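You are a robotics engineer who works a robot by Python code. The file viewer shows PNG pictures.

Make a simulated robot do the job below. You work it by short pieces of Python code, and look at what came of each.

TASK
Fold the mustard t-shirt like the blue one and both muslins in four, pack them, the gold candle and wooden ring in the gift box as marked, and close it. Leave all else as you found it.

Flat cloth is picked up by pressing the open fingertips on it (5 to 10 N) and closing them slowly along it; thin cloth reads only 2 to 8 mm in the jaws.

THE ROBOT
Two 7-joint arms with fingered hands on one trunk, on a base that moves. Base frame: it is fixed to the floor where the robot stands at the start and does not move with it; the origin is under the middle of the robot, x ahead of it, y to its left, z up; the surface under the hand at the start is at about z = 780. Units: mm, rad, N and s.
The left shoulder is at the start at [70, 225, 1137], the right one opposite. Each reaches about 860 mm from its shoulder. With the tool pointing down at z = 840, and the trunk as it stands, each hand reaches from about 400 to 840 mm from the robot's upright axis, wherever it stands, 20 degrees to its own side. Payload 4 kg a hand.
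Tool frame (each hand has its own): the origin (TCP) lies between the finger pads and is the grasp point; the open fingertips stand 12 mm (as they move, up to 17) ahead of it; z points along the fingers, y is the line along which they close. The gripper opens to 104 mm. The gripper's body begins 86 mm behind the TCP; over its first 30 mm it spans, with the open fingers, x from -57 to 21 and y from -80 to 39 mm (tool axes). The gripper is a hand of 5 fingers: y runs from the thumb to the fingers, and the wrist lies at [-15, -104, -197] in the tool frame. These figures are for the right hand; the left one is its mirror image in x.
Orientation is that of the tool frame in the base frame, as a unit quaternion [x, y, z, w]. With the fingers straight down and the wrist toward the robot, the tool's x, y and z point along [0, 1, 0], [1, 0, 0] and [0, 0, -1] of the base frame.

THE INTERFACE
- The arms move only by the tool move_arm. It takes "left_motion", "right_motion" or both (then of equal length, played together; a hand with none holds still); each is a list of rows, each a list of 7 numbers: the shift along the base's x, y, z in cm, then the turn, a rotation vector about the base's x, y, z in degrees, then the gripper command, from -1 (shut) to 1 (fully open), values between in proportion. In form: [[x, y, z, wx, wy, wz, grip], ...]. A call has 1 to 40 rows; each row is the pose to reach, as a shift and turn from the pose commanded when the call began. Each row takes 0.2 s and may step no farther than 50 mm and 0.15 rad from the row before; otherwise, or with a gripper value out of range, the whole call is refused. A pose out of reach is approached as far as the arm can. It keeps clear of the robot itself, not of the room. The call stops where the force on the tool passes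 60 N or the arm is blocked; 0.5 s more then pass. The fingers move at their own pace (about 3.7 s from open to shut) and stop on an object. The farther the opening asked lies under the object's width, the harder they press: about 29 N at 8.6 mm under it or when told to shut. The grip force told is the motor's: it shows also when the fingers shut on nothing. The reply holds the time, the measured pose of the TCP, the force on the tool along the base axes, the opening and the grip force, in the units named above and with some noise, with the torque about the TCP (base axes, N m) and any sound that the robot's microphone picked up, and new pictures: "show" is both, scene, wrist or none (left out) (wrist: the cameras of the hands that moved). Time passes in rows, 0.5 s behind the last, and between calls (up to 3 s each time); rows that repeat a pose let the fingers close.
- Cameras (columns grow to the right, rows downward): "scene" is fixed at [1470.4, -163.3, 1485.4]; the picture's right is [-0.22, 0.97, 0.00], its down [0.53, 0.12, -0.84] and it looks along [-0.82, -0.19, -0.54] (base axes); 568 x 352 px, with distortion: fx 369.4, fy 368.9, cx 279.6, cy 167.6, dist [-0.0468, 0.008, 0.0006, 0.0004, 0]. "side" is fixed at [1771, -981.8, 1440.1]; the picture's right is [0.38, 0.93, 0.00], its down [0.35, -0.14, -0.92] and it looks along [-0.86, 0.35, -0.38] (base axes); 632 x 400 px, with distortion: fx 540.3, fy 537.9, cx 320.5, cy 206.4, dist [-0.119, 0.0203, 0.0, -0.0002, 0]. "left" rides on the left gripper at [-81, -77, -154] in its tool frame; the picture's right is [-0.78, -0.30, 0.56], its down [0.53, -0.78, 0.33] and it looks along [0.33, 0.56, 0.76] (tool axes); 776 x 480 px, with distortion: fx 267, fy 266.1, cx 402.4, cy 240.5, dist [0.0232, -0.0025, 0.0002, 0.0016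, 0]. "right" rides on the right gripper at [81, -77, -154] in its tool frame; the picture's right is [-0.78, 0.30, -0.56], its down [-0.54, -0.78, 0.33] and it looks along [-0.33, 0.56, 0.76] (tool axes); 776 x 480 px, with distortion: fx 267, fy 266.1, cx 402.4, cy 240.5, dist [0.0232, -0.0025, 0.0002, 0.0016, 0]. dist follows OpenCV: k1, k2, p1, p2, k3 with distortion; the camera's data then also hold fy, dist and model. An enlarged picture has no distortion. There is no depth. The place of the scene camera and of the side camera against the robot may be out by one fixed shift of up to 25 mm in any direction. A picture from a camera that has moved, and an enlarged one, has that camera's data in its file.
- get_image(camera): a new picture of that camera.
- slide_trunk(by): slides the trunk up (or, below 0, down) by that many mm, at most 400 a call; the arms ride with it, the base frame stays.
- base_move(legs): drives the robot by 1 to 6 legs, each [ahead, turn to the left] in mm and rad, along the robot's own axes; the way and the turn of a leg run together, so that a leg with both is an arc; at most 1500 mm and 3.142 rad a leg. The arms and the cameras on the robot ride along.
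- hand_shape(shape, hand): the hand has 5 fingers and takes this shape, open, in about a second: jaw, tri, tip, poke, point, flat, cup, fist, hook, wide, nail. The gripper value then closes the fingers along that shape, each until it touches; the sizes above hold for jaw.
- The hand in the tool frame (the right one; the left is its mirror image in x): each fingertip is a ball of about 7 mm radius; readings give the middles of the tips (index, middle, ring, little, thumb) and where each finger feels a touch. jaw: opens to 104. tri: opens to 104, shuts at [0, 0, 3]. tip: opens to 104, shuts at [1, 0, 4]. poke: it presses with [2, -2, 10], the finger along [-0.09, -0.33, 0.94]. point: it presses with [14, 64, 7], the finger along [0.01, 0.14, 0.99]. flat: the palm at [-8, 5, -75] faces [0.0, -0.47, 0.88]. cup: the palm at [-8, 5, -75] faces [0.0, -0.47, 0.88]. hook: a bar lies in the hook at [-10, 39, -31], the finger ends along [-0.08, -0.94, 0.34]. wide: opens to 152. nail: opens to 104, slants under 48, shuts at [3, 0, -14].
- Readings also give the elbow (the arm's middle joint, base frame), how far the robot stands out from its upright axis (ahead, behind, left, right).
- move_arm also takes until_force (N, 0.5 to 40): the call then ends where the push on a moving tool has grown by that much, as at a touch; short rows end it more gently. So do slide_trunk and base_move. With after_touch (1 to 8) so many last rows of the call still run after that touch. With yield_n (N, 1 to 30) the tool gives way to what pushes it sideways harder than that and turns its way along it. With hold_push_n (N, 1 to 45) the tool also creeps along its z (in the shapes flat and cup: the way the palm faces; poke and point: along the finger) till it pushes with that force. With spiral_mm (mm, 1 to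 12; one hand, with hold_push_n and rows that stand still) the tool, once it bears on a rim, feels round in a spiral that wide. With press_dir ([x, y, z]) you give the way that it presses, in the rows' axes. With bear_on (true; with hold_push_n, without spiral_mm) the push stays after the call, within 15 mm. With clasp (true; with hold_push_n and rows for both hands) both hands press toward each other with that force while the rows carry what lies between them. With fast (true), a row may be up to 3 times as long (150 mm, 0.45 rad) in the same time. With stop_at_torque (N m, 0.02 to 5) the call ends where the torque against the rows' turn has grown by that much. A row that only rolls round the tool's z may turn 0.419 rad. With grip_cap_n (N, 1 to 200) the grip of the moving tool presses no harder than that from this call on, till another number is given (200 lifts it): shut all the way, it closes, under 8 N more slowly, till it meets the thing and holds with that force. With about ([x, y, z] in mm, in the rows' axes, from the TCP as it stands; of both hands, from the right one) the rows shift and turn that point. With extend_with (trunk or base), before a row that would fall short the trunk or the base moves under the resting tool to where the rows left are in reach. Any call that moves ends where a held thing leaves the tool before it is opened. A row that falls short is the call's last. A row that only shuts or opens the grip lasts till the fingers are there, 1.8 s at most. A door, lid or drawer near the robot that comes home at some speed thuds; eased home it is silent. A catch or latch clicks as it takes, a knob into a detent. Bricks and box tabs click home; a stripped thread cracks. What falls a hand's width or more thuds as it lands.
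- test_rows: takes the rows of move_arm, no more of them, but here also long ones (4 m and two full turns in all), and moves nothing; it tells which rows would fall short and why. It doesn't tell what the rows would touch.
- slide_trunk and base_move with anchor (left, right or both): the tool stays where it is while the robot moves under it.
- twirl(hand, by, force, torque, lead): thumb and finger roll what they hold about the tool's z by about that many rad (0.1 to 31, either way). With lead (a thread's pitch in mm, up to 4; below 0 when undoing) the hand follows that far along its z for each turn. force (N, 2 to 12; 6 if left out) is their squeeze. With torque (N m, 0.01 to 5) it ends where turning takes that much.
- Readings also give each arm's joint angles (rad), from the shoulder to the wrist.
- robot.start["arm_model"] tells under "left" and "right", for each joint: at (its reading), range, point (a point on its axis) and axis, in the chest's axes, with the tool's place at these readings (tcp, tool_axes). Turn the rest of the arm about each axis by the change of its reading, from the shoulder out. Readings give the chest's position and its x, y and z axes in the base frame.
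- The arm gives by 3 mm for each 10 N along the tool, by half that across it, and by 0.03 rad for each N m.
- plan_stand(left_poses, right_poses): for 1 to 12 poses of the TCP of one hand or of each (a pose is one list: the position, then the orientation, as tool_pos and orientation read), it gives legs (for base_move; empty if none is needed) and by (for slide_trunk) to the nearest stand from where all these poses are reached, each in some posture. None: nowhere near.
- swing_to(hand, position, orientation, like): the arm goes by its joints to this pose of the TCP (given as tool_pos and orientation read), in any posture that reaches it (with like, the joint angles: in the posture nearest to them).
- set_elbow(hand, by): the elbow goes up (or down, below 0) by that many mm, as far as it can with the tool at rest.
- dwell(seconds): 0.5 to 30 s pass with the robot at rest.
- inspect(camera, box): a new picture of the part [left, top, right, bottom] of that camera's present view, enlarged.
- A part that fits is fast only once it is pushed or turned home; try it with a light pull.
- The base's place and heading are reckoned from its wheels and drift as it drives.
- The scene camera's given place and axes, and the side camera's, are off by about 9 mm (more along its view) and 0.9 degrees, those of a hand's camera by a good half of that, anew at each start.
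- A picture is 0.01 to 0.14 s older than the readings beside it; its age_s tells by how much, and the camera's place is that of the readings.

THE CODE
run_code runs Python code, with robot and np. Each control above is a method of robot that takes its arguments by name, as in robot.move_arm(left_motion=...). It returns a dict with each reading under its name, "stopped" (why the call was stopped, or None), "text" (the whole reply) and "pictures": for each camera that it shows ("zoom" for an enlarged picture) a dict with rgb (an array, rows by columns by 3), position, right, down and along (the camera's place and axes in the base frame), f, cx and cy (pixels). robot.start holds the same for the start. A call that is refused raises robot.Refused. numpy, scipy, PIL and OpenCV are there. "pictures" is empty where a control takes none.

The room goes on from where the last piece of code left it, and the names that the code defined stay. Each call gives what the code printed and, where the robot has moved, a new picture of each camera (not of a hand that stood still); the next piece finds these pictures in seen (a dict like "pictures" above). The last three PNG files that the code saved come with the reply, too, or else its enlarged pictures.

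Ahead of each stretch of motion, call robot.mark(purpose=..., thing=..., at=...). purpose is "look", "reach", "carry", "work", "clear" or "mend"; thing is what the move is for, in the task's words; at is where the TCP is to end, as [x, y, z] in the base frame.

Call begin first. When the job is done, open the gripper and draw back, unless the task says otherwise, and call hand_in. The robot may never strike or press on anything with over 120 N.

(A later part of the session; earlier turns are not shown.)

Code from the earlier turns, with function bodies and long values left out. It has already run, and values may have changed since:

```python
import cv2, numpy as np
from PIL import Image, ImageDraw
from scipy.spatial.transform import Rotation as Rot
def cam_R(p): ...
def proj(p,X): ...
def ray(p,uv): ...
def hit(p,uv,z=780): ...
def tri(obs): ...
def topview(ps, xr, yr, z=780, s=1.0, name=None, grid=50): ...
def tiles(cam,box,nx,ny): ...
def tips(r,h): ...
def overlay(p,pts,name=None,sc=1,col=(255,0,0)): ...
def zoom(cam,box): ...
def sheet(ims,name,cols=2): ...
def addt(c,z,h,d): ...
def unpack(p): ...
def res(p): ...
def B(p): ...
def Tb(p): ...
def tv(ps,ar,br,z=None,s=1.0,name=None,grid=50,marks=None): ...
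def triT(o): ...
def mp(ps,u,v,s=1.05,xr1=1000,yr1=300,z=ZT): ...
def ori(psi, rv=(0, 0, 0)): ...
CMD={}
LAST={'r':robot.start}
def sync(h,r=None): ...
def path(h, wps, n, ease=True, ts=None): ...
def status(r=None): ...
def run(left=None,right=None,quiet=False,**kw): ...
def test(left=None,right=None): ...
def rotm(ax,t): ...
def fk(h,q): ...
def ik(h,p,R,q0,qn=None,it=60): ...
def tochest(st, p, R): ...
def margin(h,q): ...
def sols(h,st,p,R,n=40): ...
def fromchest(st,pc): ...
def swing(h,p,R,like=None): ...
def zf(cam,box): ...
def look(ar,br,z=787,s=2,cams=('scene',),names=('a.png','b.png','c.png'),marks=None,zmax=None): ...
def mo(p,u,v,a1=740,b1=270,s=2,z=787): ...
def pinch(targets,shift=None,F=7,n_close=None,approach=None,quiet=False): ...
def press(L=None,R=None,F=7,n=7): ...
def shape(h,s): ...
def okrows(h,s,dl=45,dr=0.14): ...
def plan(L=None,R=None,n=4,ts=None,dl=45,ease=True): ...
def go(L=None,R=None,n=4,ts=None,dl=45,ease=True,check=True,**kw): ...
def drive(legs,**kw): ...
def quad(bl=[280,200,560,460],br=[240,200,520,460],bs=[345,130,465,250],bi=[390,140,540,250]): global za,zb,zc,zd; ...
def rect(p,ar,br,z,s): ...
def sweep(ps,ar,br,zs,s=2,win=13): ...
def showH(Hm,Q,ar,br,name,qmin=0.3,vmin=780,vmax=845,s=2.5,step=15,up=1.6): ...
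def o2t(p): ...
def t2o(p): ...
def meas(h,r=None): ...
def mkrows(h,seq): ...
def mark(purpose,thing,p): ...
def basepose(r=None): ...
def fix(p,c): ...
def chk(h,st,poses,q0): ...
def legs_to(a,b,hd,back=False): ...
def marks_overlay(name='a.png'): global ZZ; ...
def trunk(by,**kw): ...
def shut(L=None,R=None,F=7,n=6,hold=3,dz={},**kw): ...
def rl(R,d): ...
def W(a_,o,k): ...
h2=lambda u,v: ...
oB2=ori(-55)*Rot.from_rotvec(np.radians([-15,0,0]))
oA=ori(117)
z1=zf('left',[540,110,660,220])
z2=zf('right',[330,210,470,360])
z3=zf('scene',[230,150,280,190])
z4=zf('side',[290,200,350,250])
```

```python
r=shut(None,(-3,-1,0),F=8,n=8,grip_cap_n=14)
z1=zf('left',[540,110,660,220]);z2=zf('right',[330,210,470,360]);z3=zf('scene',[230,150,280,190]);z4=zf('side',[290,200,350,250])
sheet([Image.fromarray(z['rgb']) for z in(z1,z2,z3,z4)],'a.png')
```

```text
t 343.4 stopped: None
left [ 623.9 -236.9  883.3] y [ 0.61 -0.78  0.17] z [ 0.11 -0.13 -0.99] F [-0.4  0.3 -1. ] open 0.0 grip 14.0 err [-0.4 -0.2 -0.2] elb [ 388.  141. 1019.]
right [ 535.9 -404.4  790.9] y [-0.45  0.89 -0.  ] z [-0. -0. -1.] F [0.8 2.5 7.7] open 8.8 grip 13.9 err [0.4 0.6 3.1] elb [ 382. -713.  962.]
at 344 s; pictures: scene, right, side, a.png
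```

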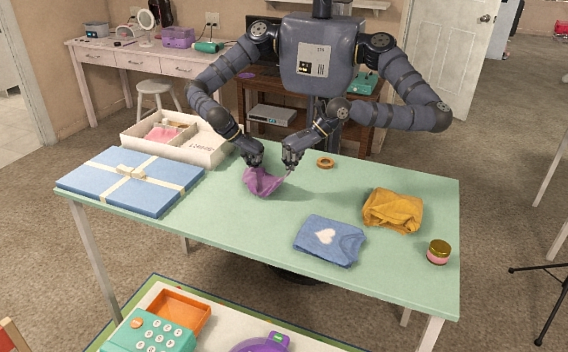

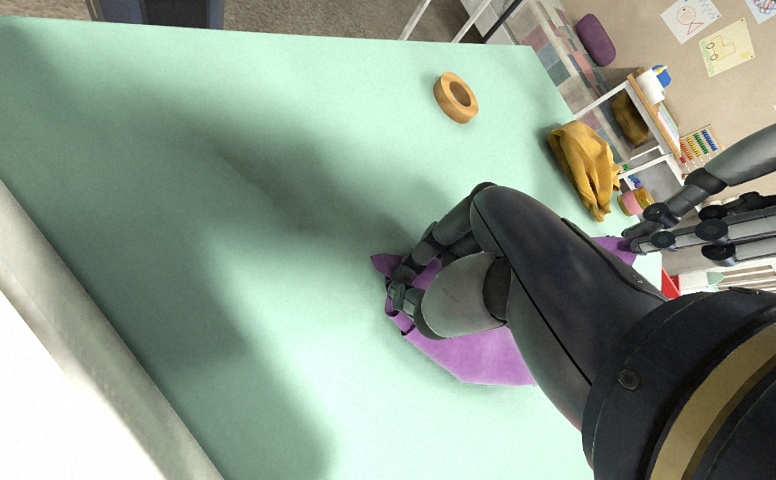

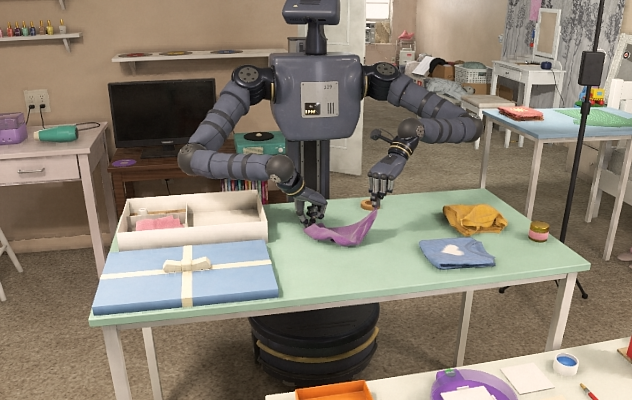

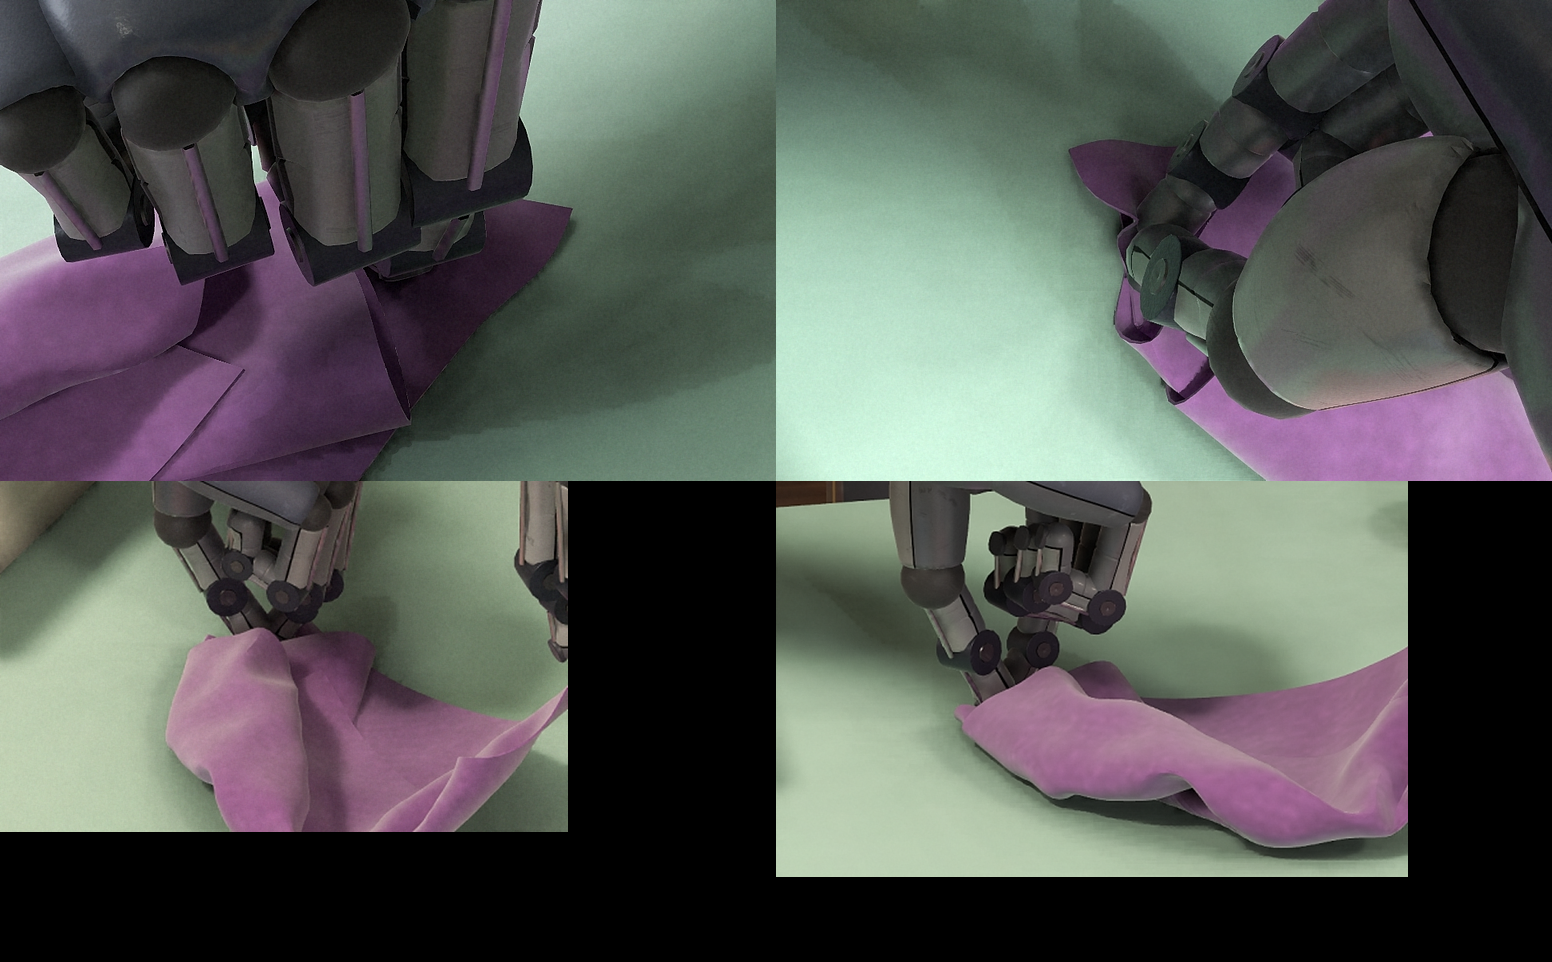

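```python
mark('mend','purple muslin',(560,-442,1050))
r=go([((620,-236,895),ori(-50),0),((595,-224,960),ori(-46),0),((560,-216,1060),ori(-40),0)],
     [((536,-405,830),ori(115),0),((542,-425,935),ori(100),0),((560,-440,1046),ori(80),0)],n=15,ts=[1.7,3.8,6])
z1=zf('left',[250,0,700,400]);z2=zf('right',[100,0,550,400]);z3=zf('scene',[200,60,360,200]);z4=zf('side',[260,120,420,260])
sheet([Image.fromarray(z['rgb']) for z in(z1,z2,z3,z4)],'a.png')
```

```text
t 344.9 stopped: stopped in row 4 (right hand): the held thing left the tool; the commanded pose is now the measured one
left [ 621.9 -236.6  889.3] y [ 0.64 -0.77  0.06] z [ 0.04 -0.04 -1.  ] F [-0.6 -0.1 -0.6] open 0.0 grip 14.2 err [  61.9  -20.6 -170.7] elb [ 406.  128. 1029.]
right [ 535.6 -405.4  812.2] y [-0.43  0.9  -0.  ] z [-0. -0. -1.] F [1.  0.8 0.4] open 1.4 grip 0.1 err [ -24.4   34.6 -233.8] elb [ 384. -717.  969.]
at 345 s; pictures: scene, right, left, side, a.png
```

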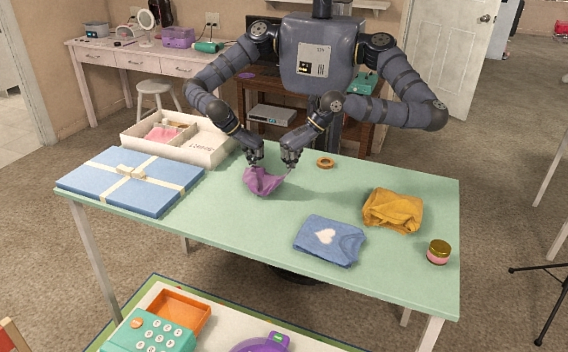

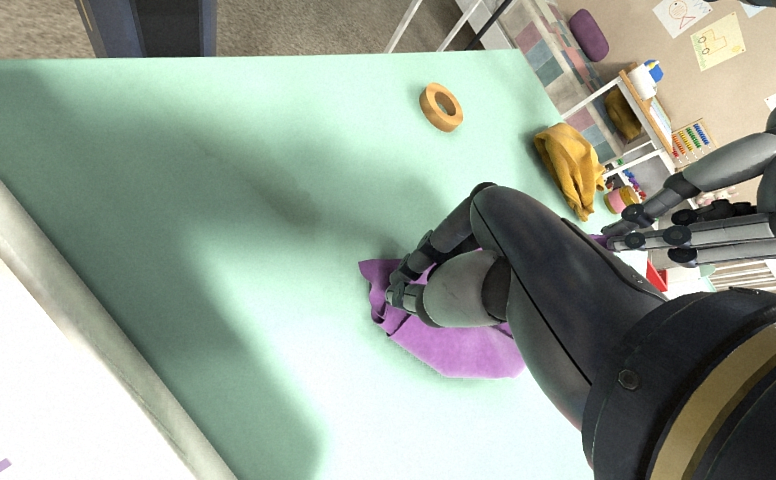

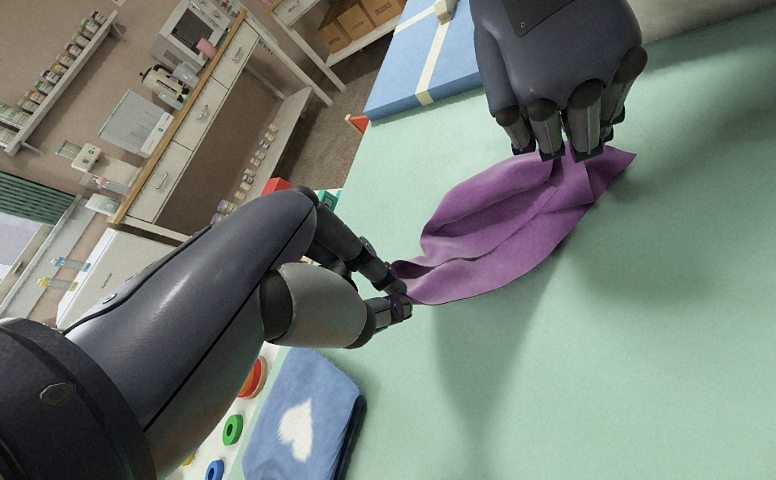

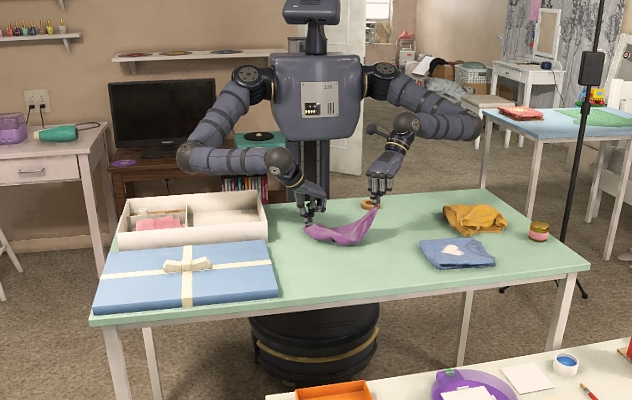

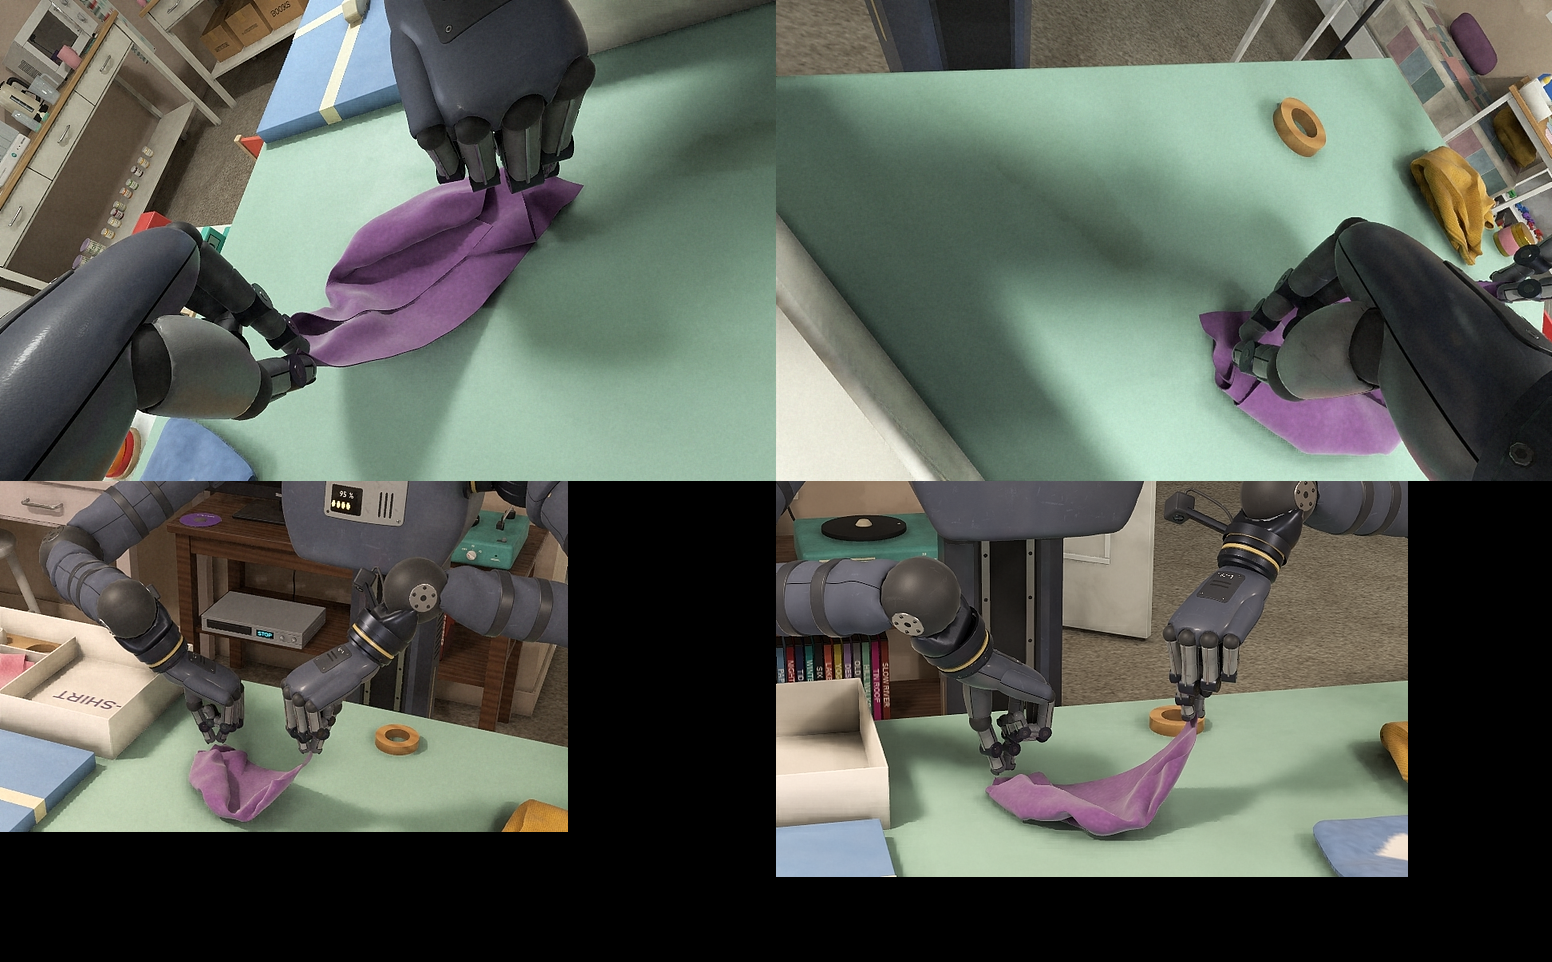

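```python
mark('mend','purple muslin',(560,-320,1110))
oLh=ori(-50)*Rot.from_rotvec(np.radians([-30,0,0]))
r=go([((620,-238,892),None,0),((605,-260,975),ori(-50)*Rot.from_rotvec(np.radians([-12,0,0])),0),((575,-320,1110),oLh,0)],
     [((535,-415,850),ori(105),10),((525,-470,890),rl(ori(60),15),22),((520,-490,900),rl(ori(10),35),30)],n=16,ts=[1.3,3.5,6.5])
z1=zf('left',[250,100,600,400]);z2=zf('right',[100,0,550,400]);z3=zf('scene',[215,70,335,200]);z4=zf('side',[280,120,400,260])
sheet([Image.fromarray(z['rgb']) for z in(z1,z2,z3,z4)],'a.png')
```

```text
t 350.4 stopped: None
left [ 575.1 -320.3 1110.1] y [ 0.56 -0.66  0.5 ] z [ 0.32 -0.39 -0.87] F [ 0.6  0.3 -1.1] open 0.0 grip 14.7 err [ 0.1 -0.3  0.1] elb [ 440.  104. 1076.]
right [ 520.2 -489.8  900. ] y [0.98 0.14 0.1 ] z [ 0.01  0.57 -0.82] F [-1.1  2.4  2.4] open 31.0 grip 0.0 err [0.2 0.2 0. ] elb [ 204. -852. 1066.]
at 351 s; pictures: scene, right, left, side, a.png
```

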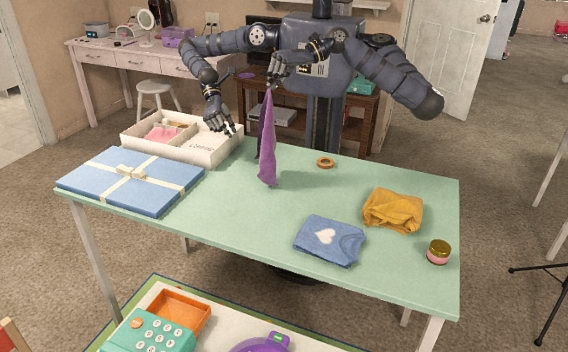

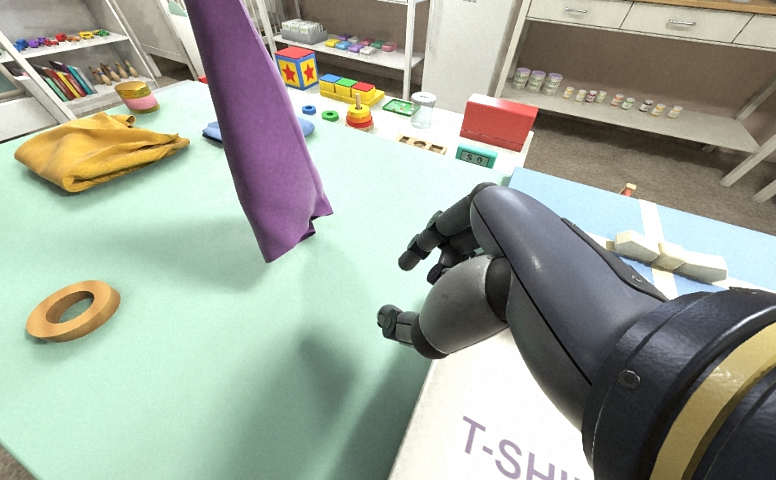

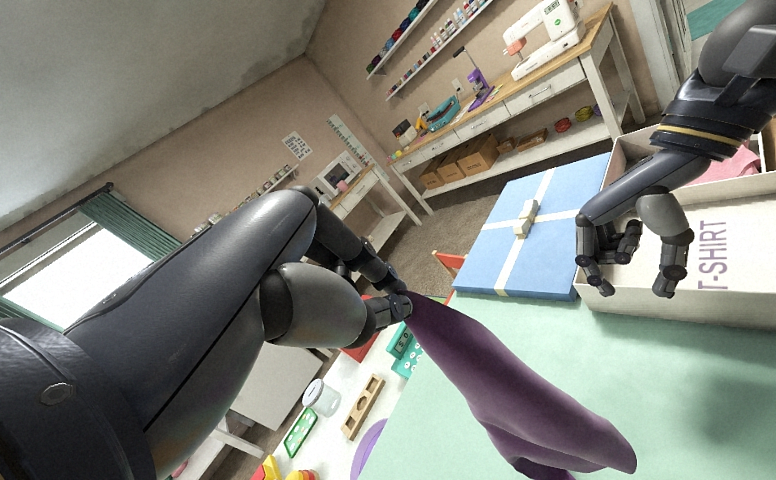

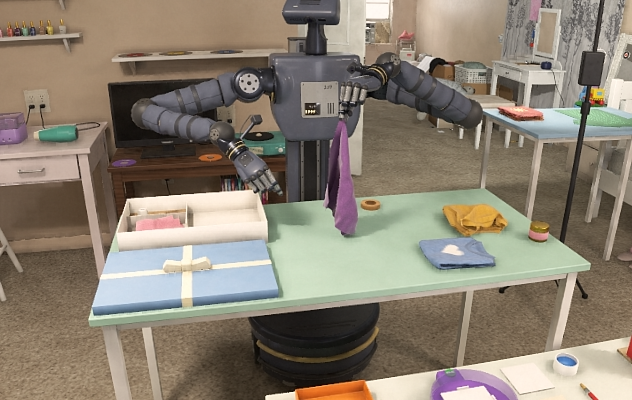

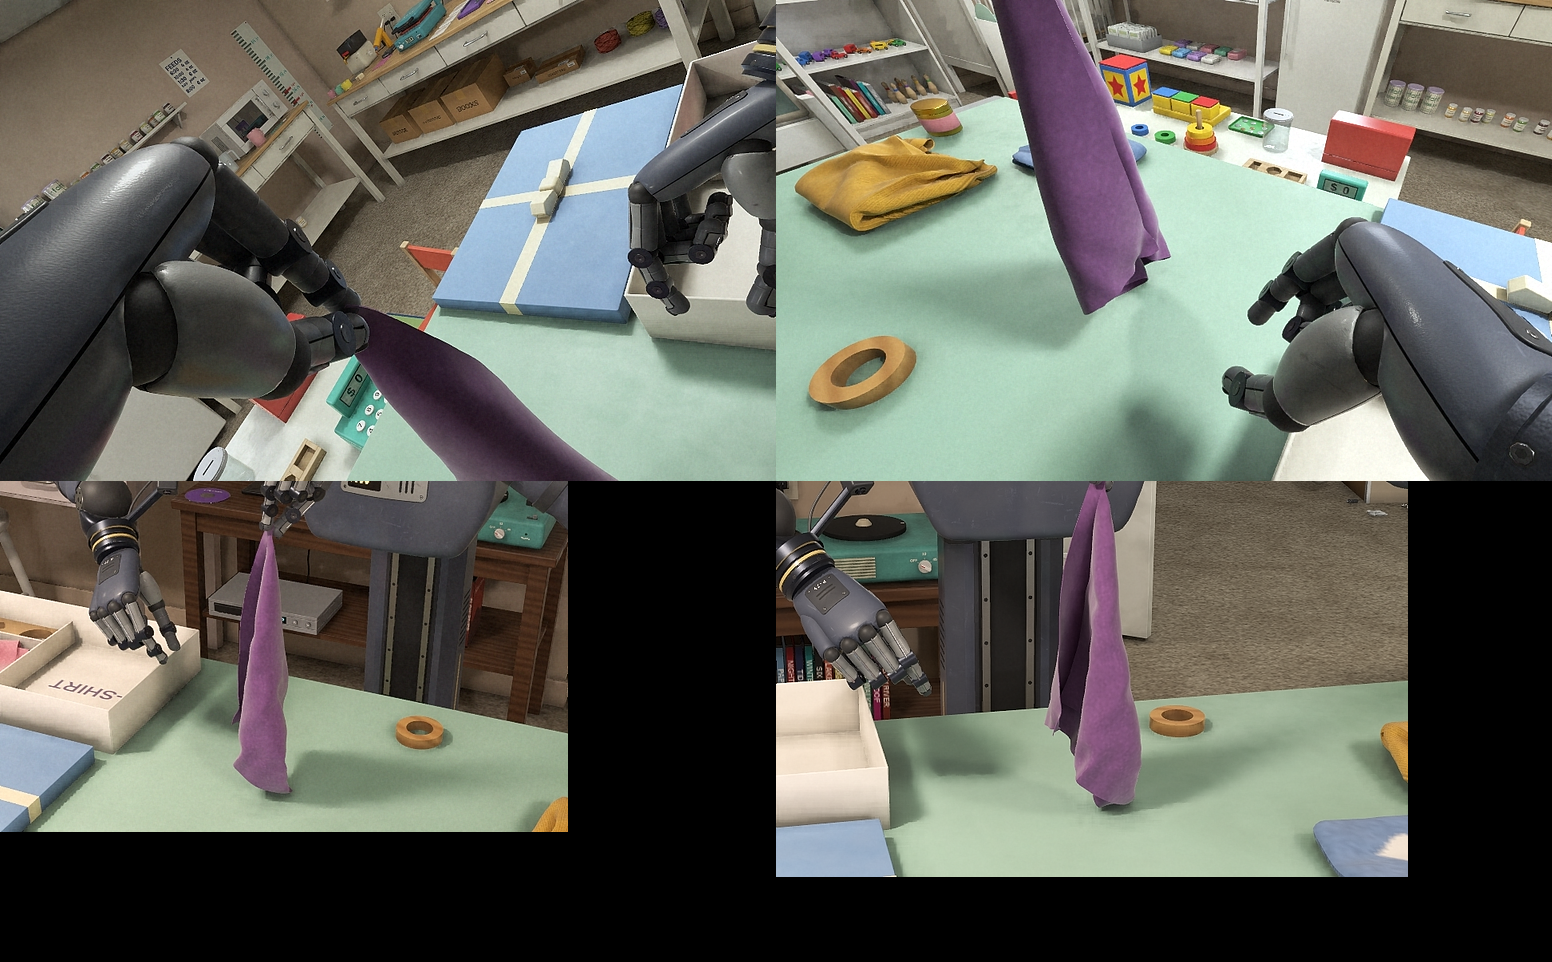

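```python
z1=zf('left',[480,370,660,479]);z2=zf('right',[220,140,380,280]);z3=zf('scene',[240,125,295,192]);z4=zf('side',[308,170,372,242])
sheet([Image.fromarray(z['rgb']) for z in(z1,z2,z3,z4)],'a.png')
Image.fromarray(zf('right',[150,0,400,280])['rgb']).resize((1552,960),Image.LANCZOS).save('b.png')
```

```text
at 352 s; pictures: a.png, b.png
```

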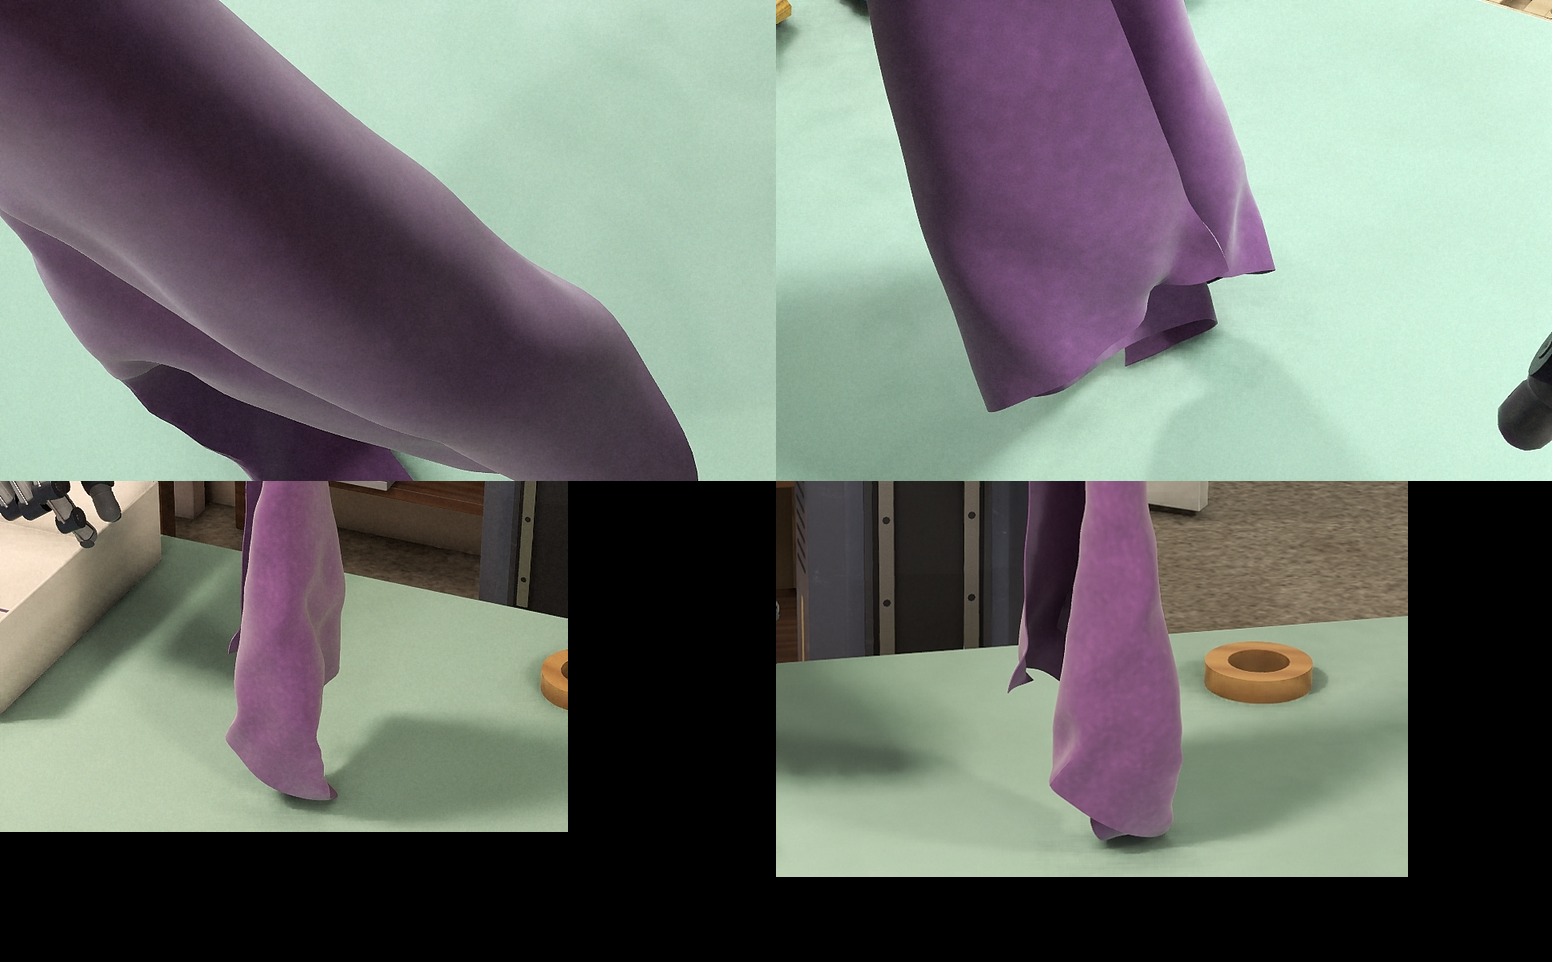

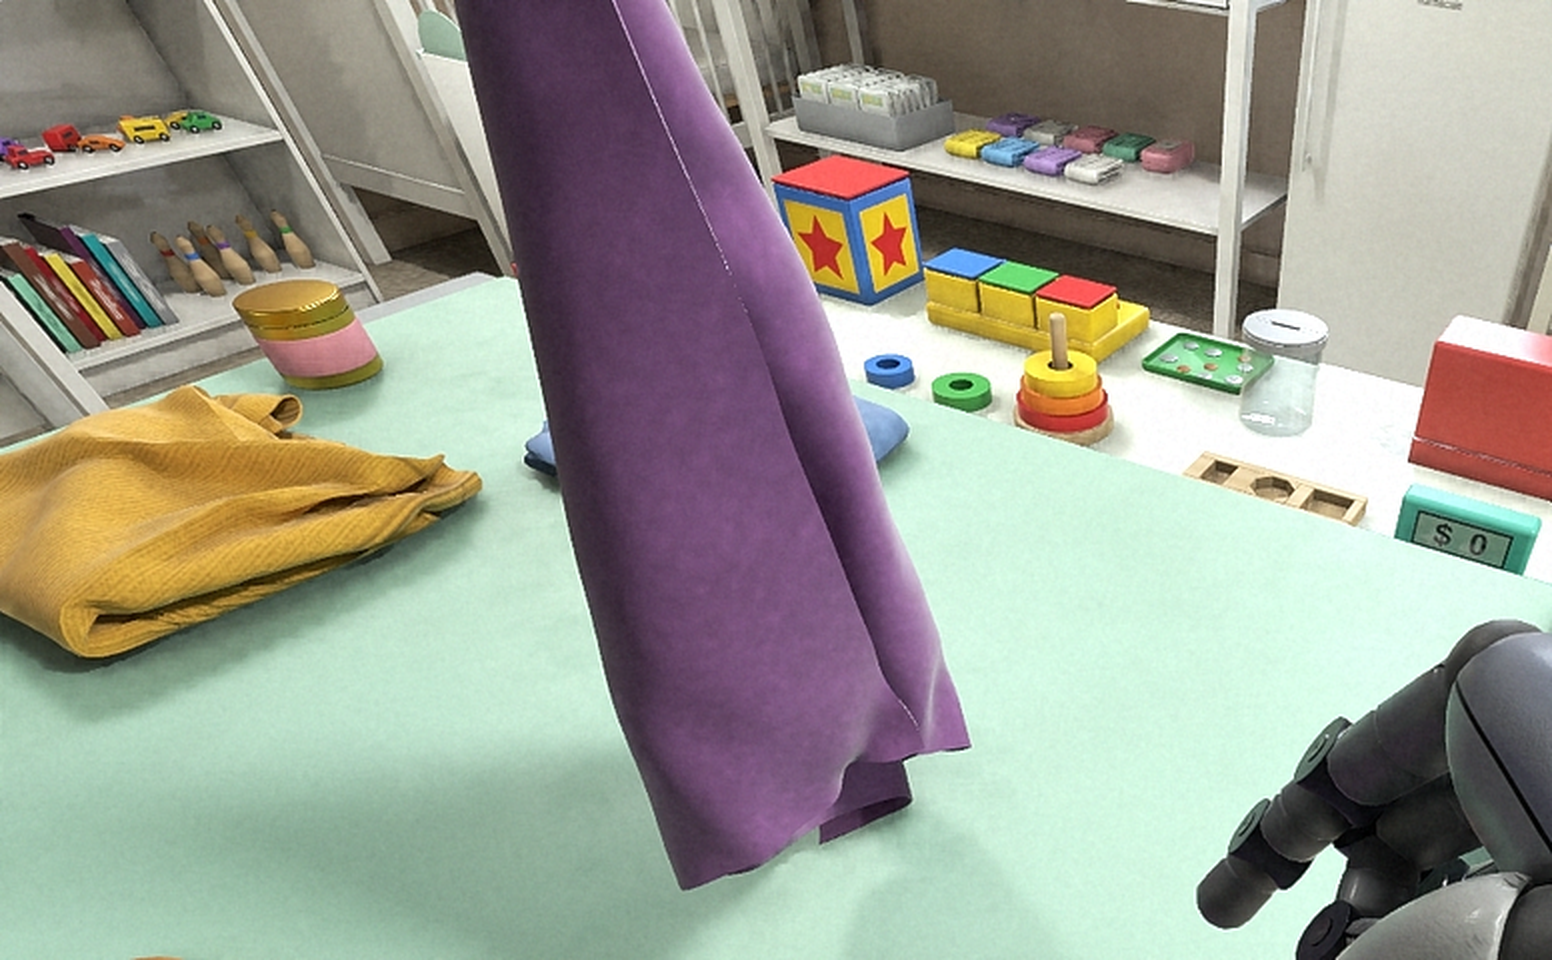

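```python
print('A',triT([(z2,(1227-776,277)),(z4,(1008-776,692-481))]))
print('A sc',triT([(z3,(229,652-481)),(z4,(1008-776,692-481))]))
print('notch',triT([(z2,(1152-776,288)),(z4,(1033-776,680-481))]))
print('bottom fold',triT([(z2,(990-776,411)),(z3,(335,680-481))]))
z1=zf('left',[560,380,680,479]);z2=zf('right',[270,170,360,250]);z3=zf('scene',[245,140,275,170]);z4=zf('side',[315,185,345,215])
sheet([Image.fromarray(z['rgb']) for z in(z1,z2,z3,z4)],'a.png')
print(np.round(proj(z1,B([[555,-350,850]]))),np.round(proj(z2,B([[555,-350,850]]))))
```

```text
A (array([ 575.9, -367.1,  859.6]), [array([-6.4, -5.2]), array([-3.8,  3. ])])
A sc (array([ 574.3, -364.9,  860.7]), [array([0. , 0.4]), array([-0.2, -0.4])])
notch (array([ 561.5, -350.5,  859.2]), [array([-5.7, -4.5]), array([-3.1,  2.7])])
bottom fold (array([ 519.5, -314.9,  821.9]), [array([5. , 0.5]), array([ 1.9, -1. ])])
[[221. 224.]] [[255. 375.]]
at 352 s; pictures: a.png
```

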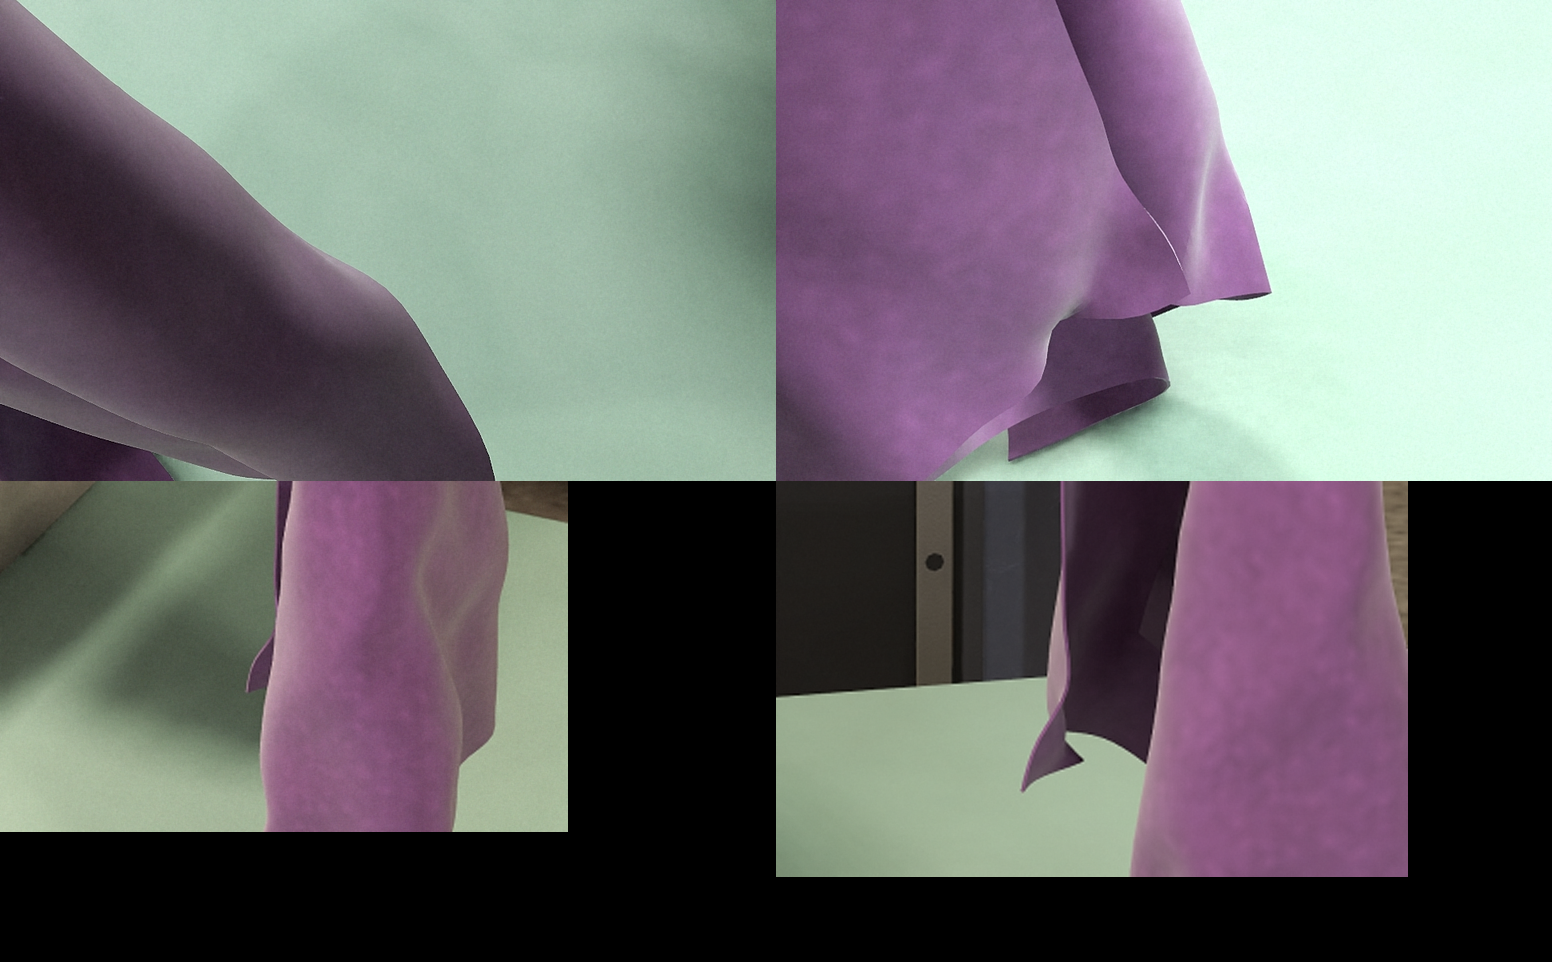

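```python
PA=np.array([569.,-358,869])
oA=ori(45)*Rot.from_rotvec(np.radians([0,55,0]))
M=oA.as_matrix();print(np.round(M,2))
zA=M[:,2]
assert zA[1]>0.3 and zA[0]<-0.3
mark('mend','purple muslin',PA-zA*3)
r=go(R=[((590,-450,900),ori(32)*Rot.from_rotvec(np.radians([0,48,0])),28),(PA-zA*34,oA,27)],n=9)
z1=zf('left',[540,330,700,479]);z2=zf('right',[300,200,470,350]);z3=zf('scene',[235,135,275,170]);z4=zf('side',[305,180,345,215])
sheet([Image.fromarray(z['rgb']) for z in(z1,z2,z3,z4)],'a.png')
print(np.round(proj(z2,B([PA,[575,-366,860]]))))
```

```text
[[-0.41  0.71 -0.58]
 [ 0.41  0.71  0.58]
 [ 0.82  0.   -0.57]]
t 354.4 stopped: None
left [ 574.9 -319.6 1110.5] y [ 0.56 -0.66  0.5 ] z [ 0.32 -0.39 -0.87] F [ 1.   0.4 -0.9] open 0.0 grip 13.6 err [-0.1  0.4  0.5] elb [ 440.  104. 1076.]
right [ 588.6 -376.8  888.4] y [0.71 0.71 0.  ] z [-0.58  0.58 -0.57] F [-0.6  1.9  0.8] open 28.2 grip 0.1 err [-0.1  0.9 -0.1] elb [ 365. -719.  948.]
[[366. 304.]
 [411. 332.]]
at 354 s; pictures: scene, right, side, a.png
```

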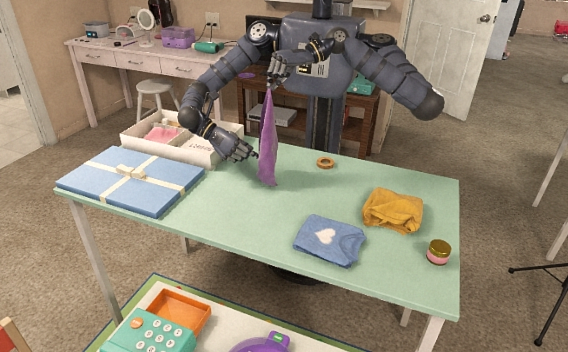

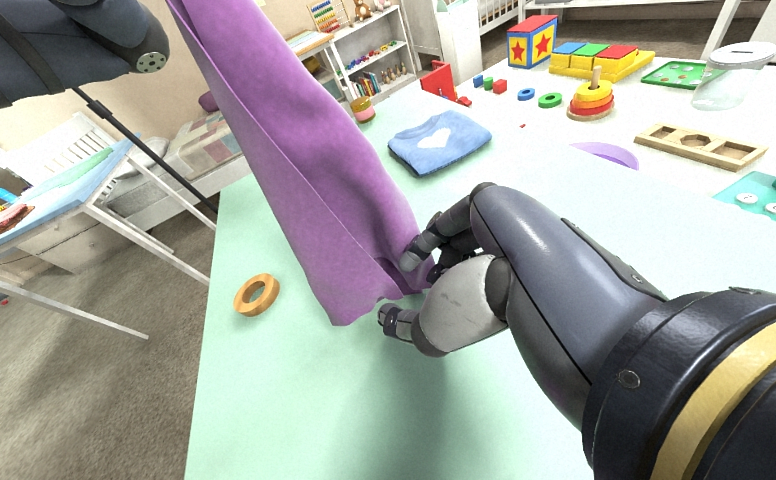

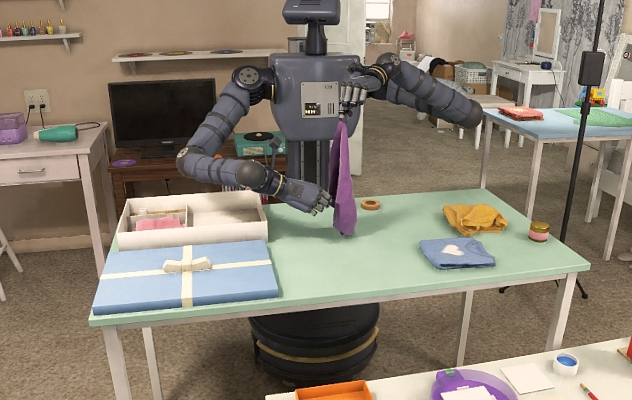

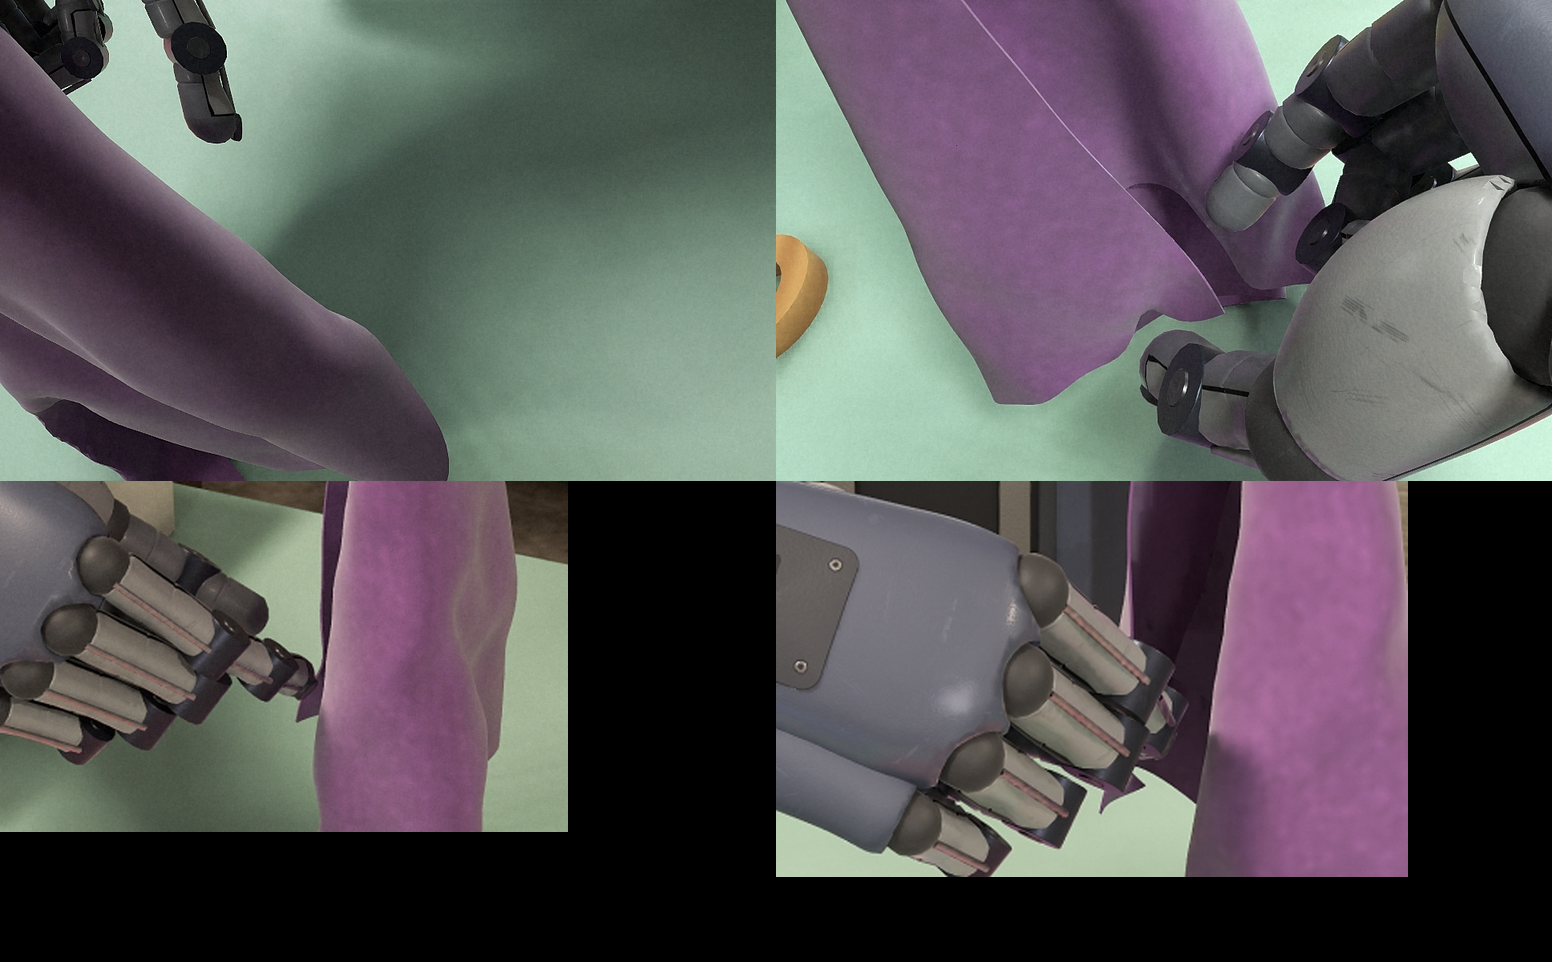

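```python
print('fixed',triT([(z3,(297,721-481)),(z4,(1101-776,812-481))]))
print('r+side',triT([(z2,(448,313)),(z4,(1101-776,812-481))]))
print('r+scene',triT([(z2,(448,313)),(z3,(297,721-481))]))
r=LAST['r'];p,R=meas('right');ft=np.array(r['right_fingertips']);print(ft)
tips=p+R.apply(ft[[0,4]]);print(np.round(tips,1))
for z in (z1,z2,z3,z4): print(np.round(proj(z,B(tips))).tolist())
```

```text
fixed (array([ 582.4, -363.5,  861. ]), [array([0., 0.]), array([-0., -0.])])
r+side (array([ 585.2, -365.7,  861.1]), [array([-4.1, -6.2]), array([-6. ,  4.5])])
r+scene (array([ 583.8, -365. ,  860. ]), [array([-8.4, -3.2]), array([-5.9,  3.9])])
[[  0.2  20.5   3.6]
 [ -8.1  -4.3 -47.6]
 [-24.6  -6.3 -56.1]
 [-36.6  -8.1 -62. ]
 [  0.2 -22.2   2.4]]
[[ 600.9 -360.1  886.5]
 [ 571.5 -391.1  887.2]]
[[97.0, 174.0], [208.0, 114.0]]
[[458.0, 202.0], [400.0, 370.0]]
[[280.0, 201.0], [232.0, 137.0]]
[[357.0, 260.0], [205.0, 223.0]]
at 354 s; pictures: none, as the robot has not moved
```

```python
PA=np.array([578.,-357.5,869])
mark('mend','purple muslin',PA)
r=go(R=[((591,-370,882),oA,27),(PA,oA,27)],n=5,quiet=True)
z1=zf('left',[540,330,700,479]);z2=zf('right',[330,220,470,350]);z3=zf('scene',[235,135,275,170]);z4=zf('side',[305,180,345,215])
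sheet([Image.fromarray(z['rgb']) for z in(z1,z2,z3,z4)],'a.png')
```

```text
at 356 s; pictures: scene, right, side, a.png
```

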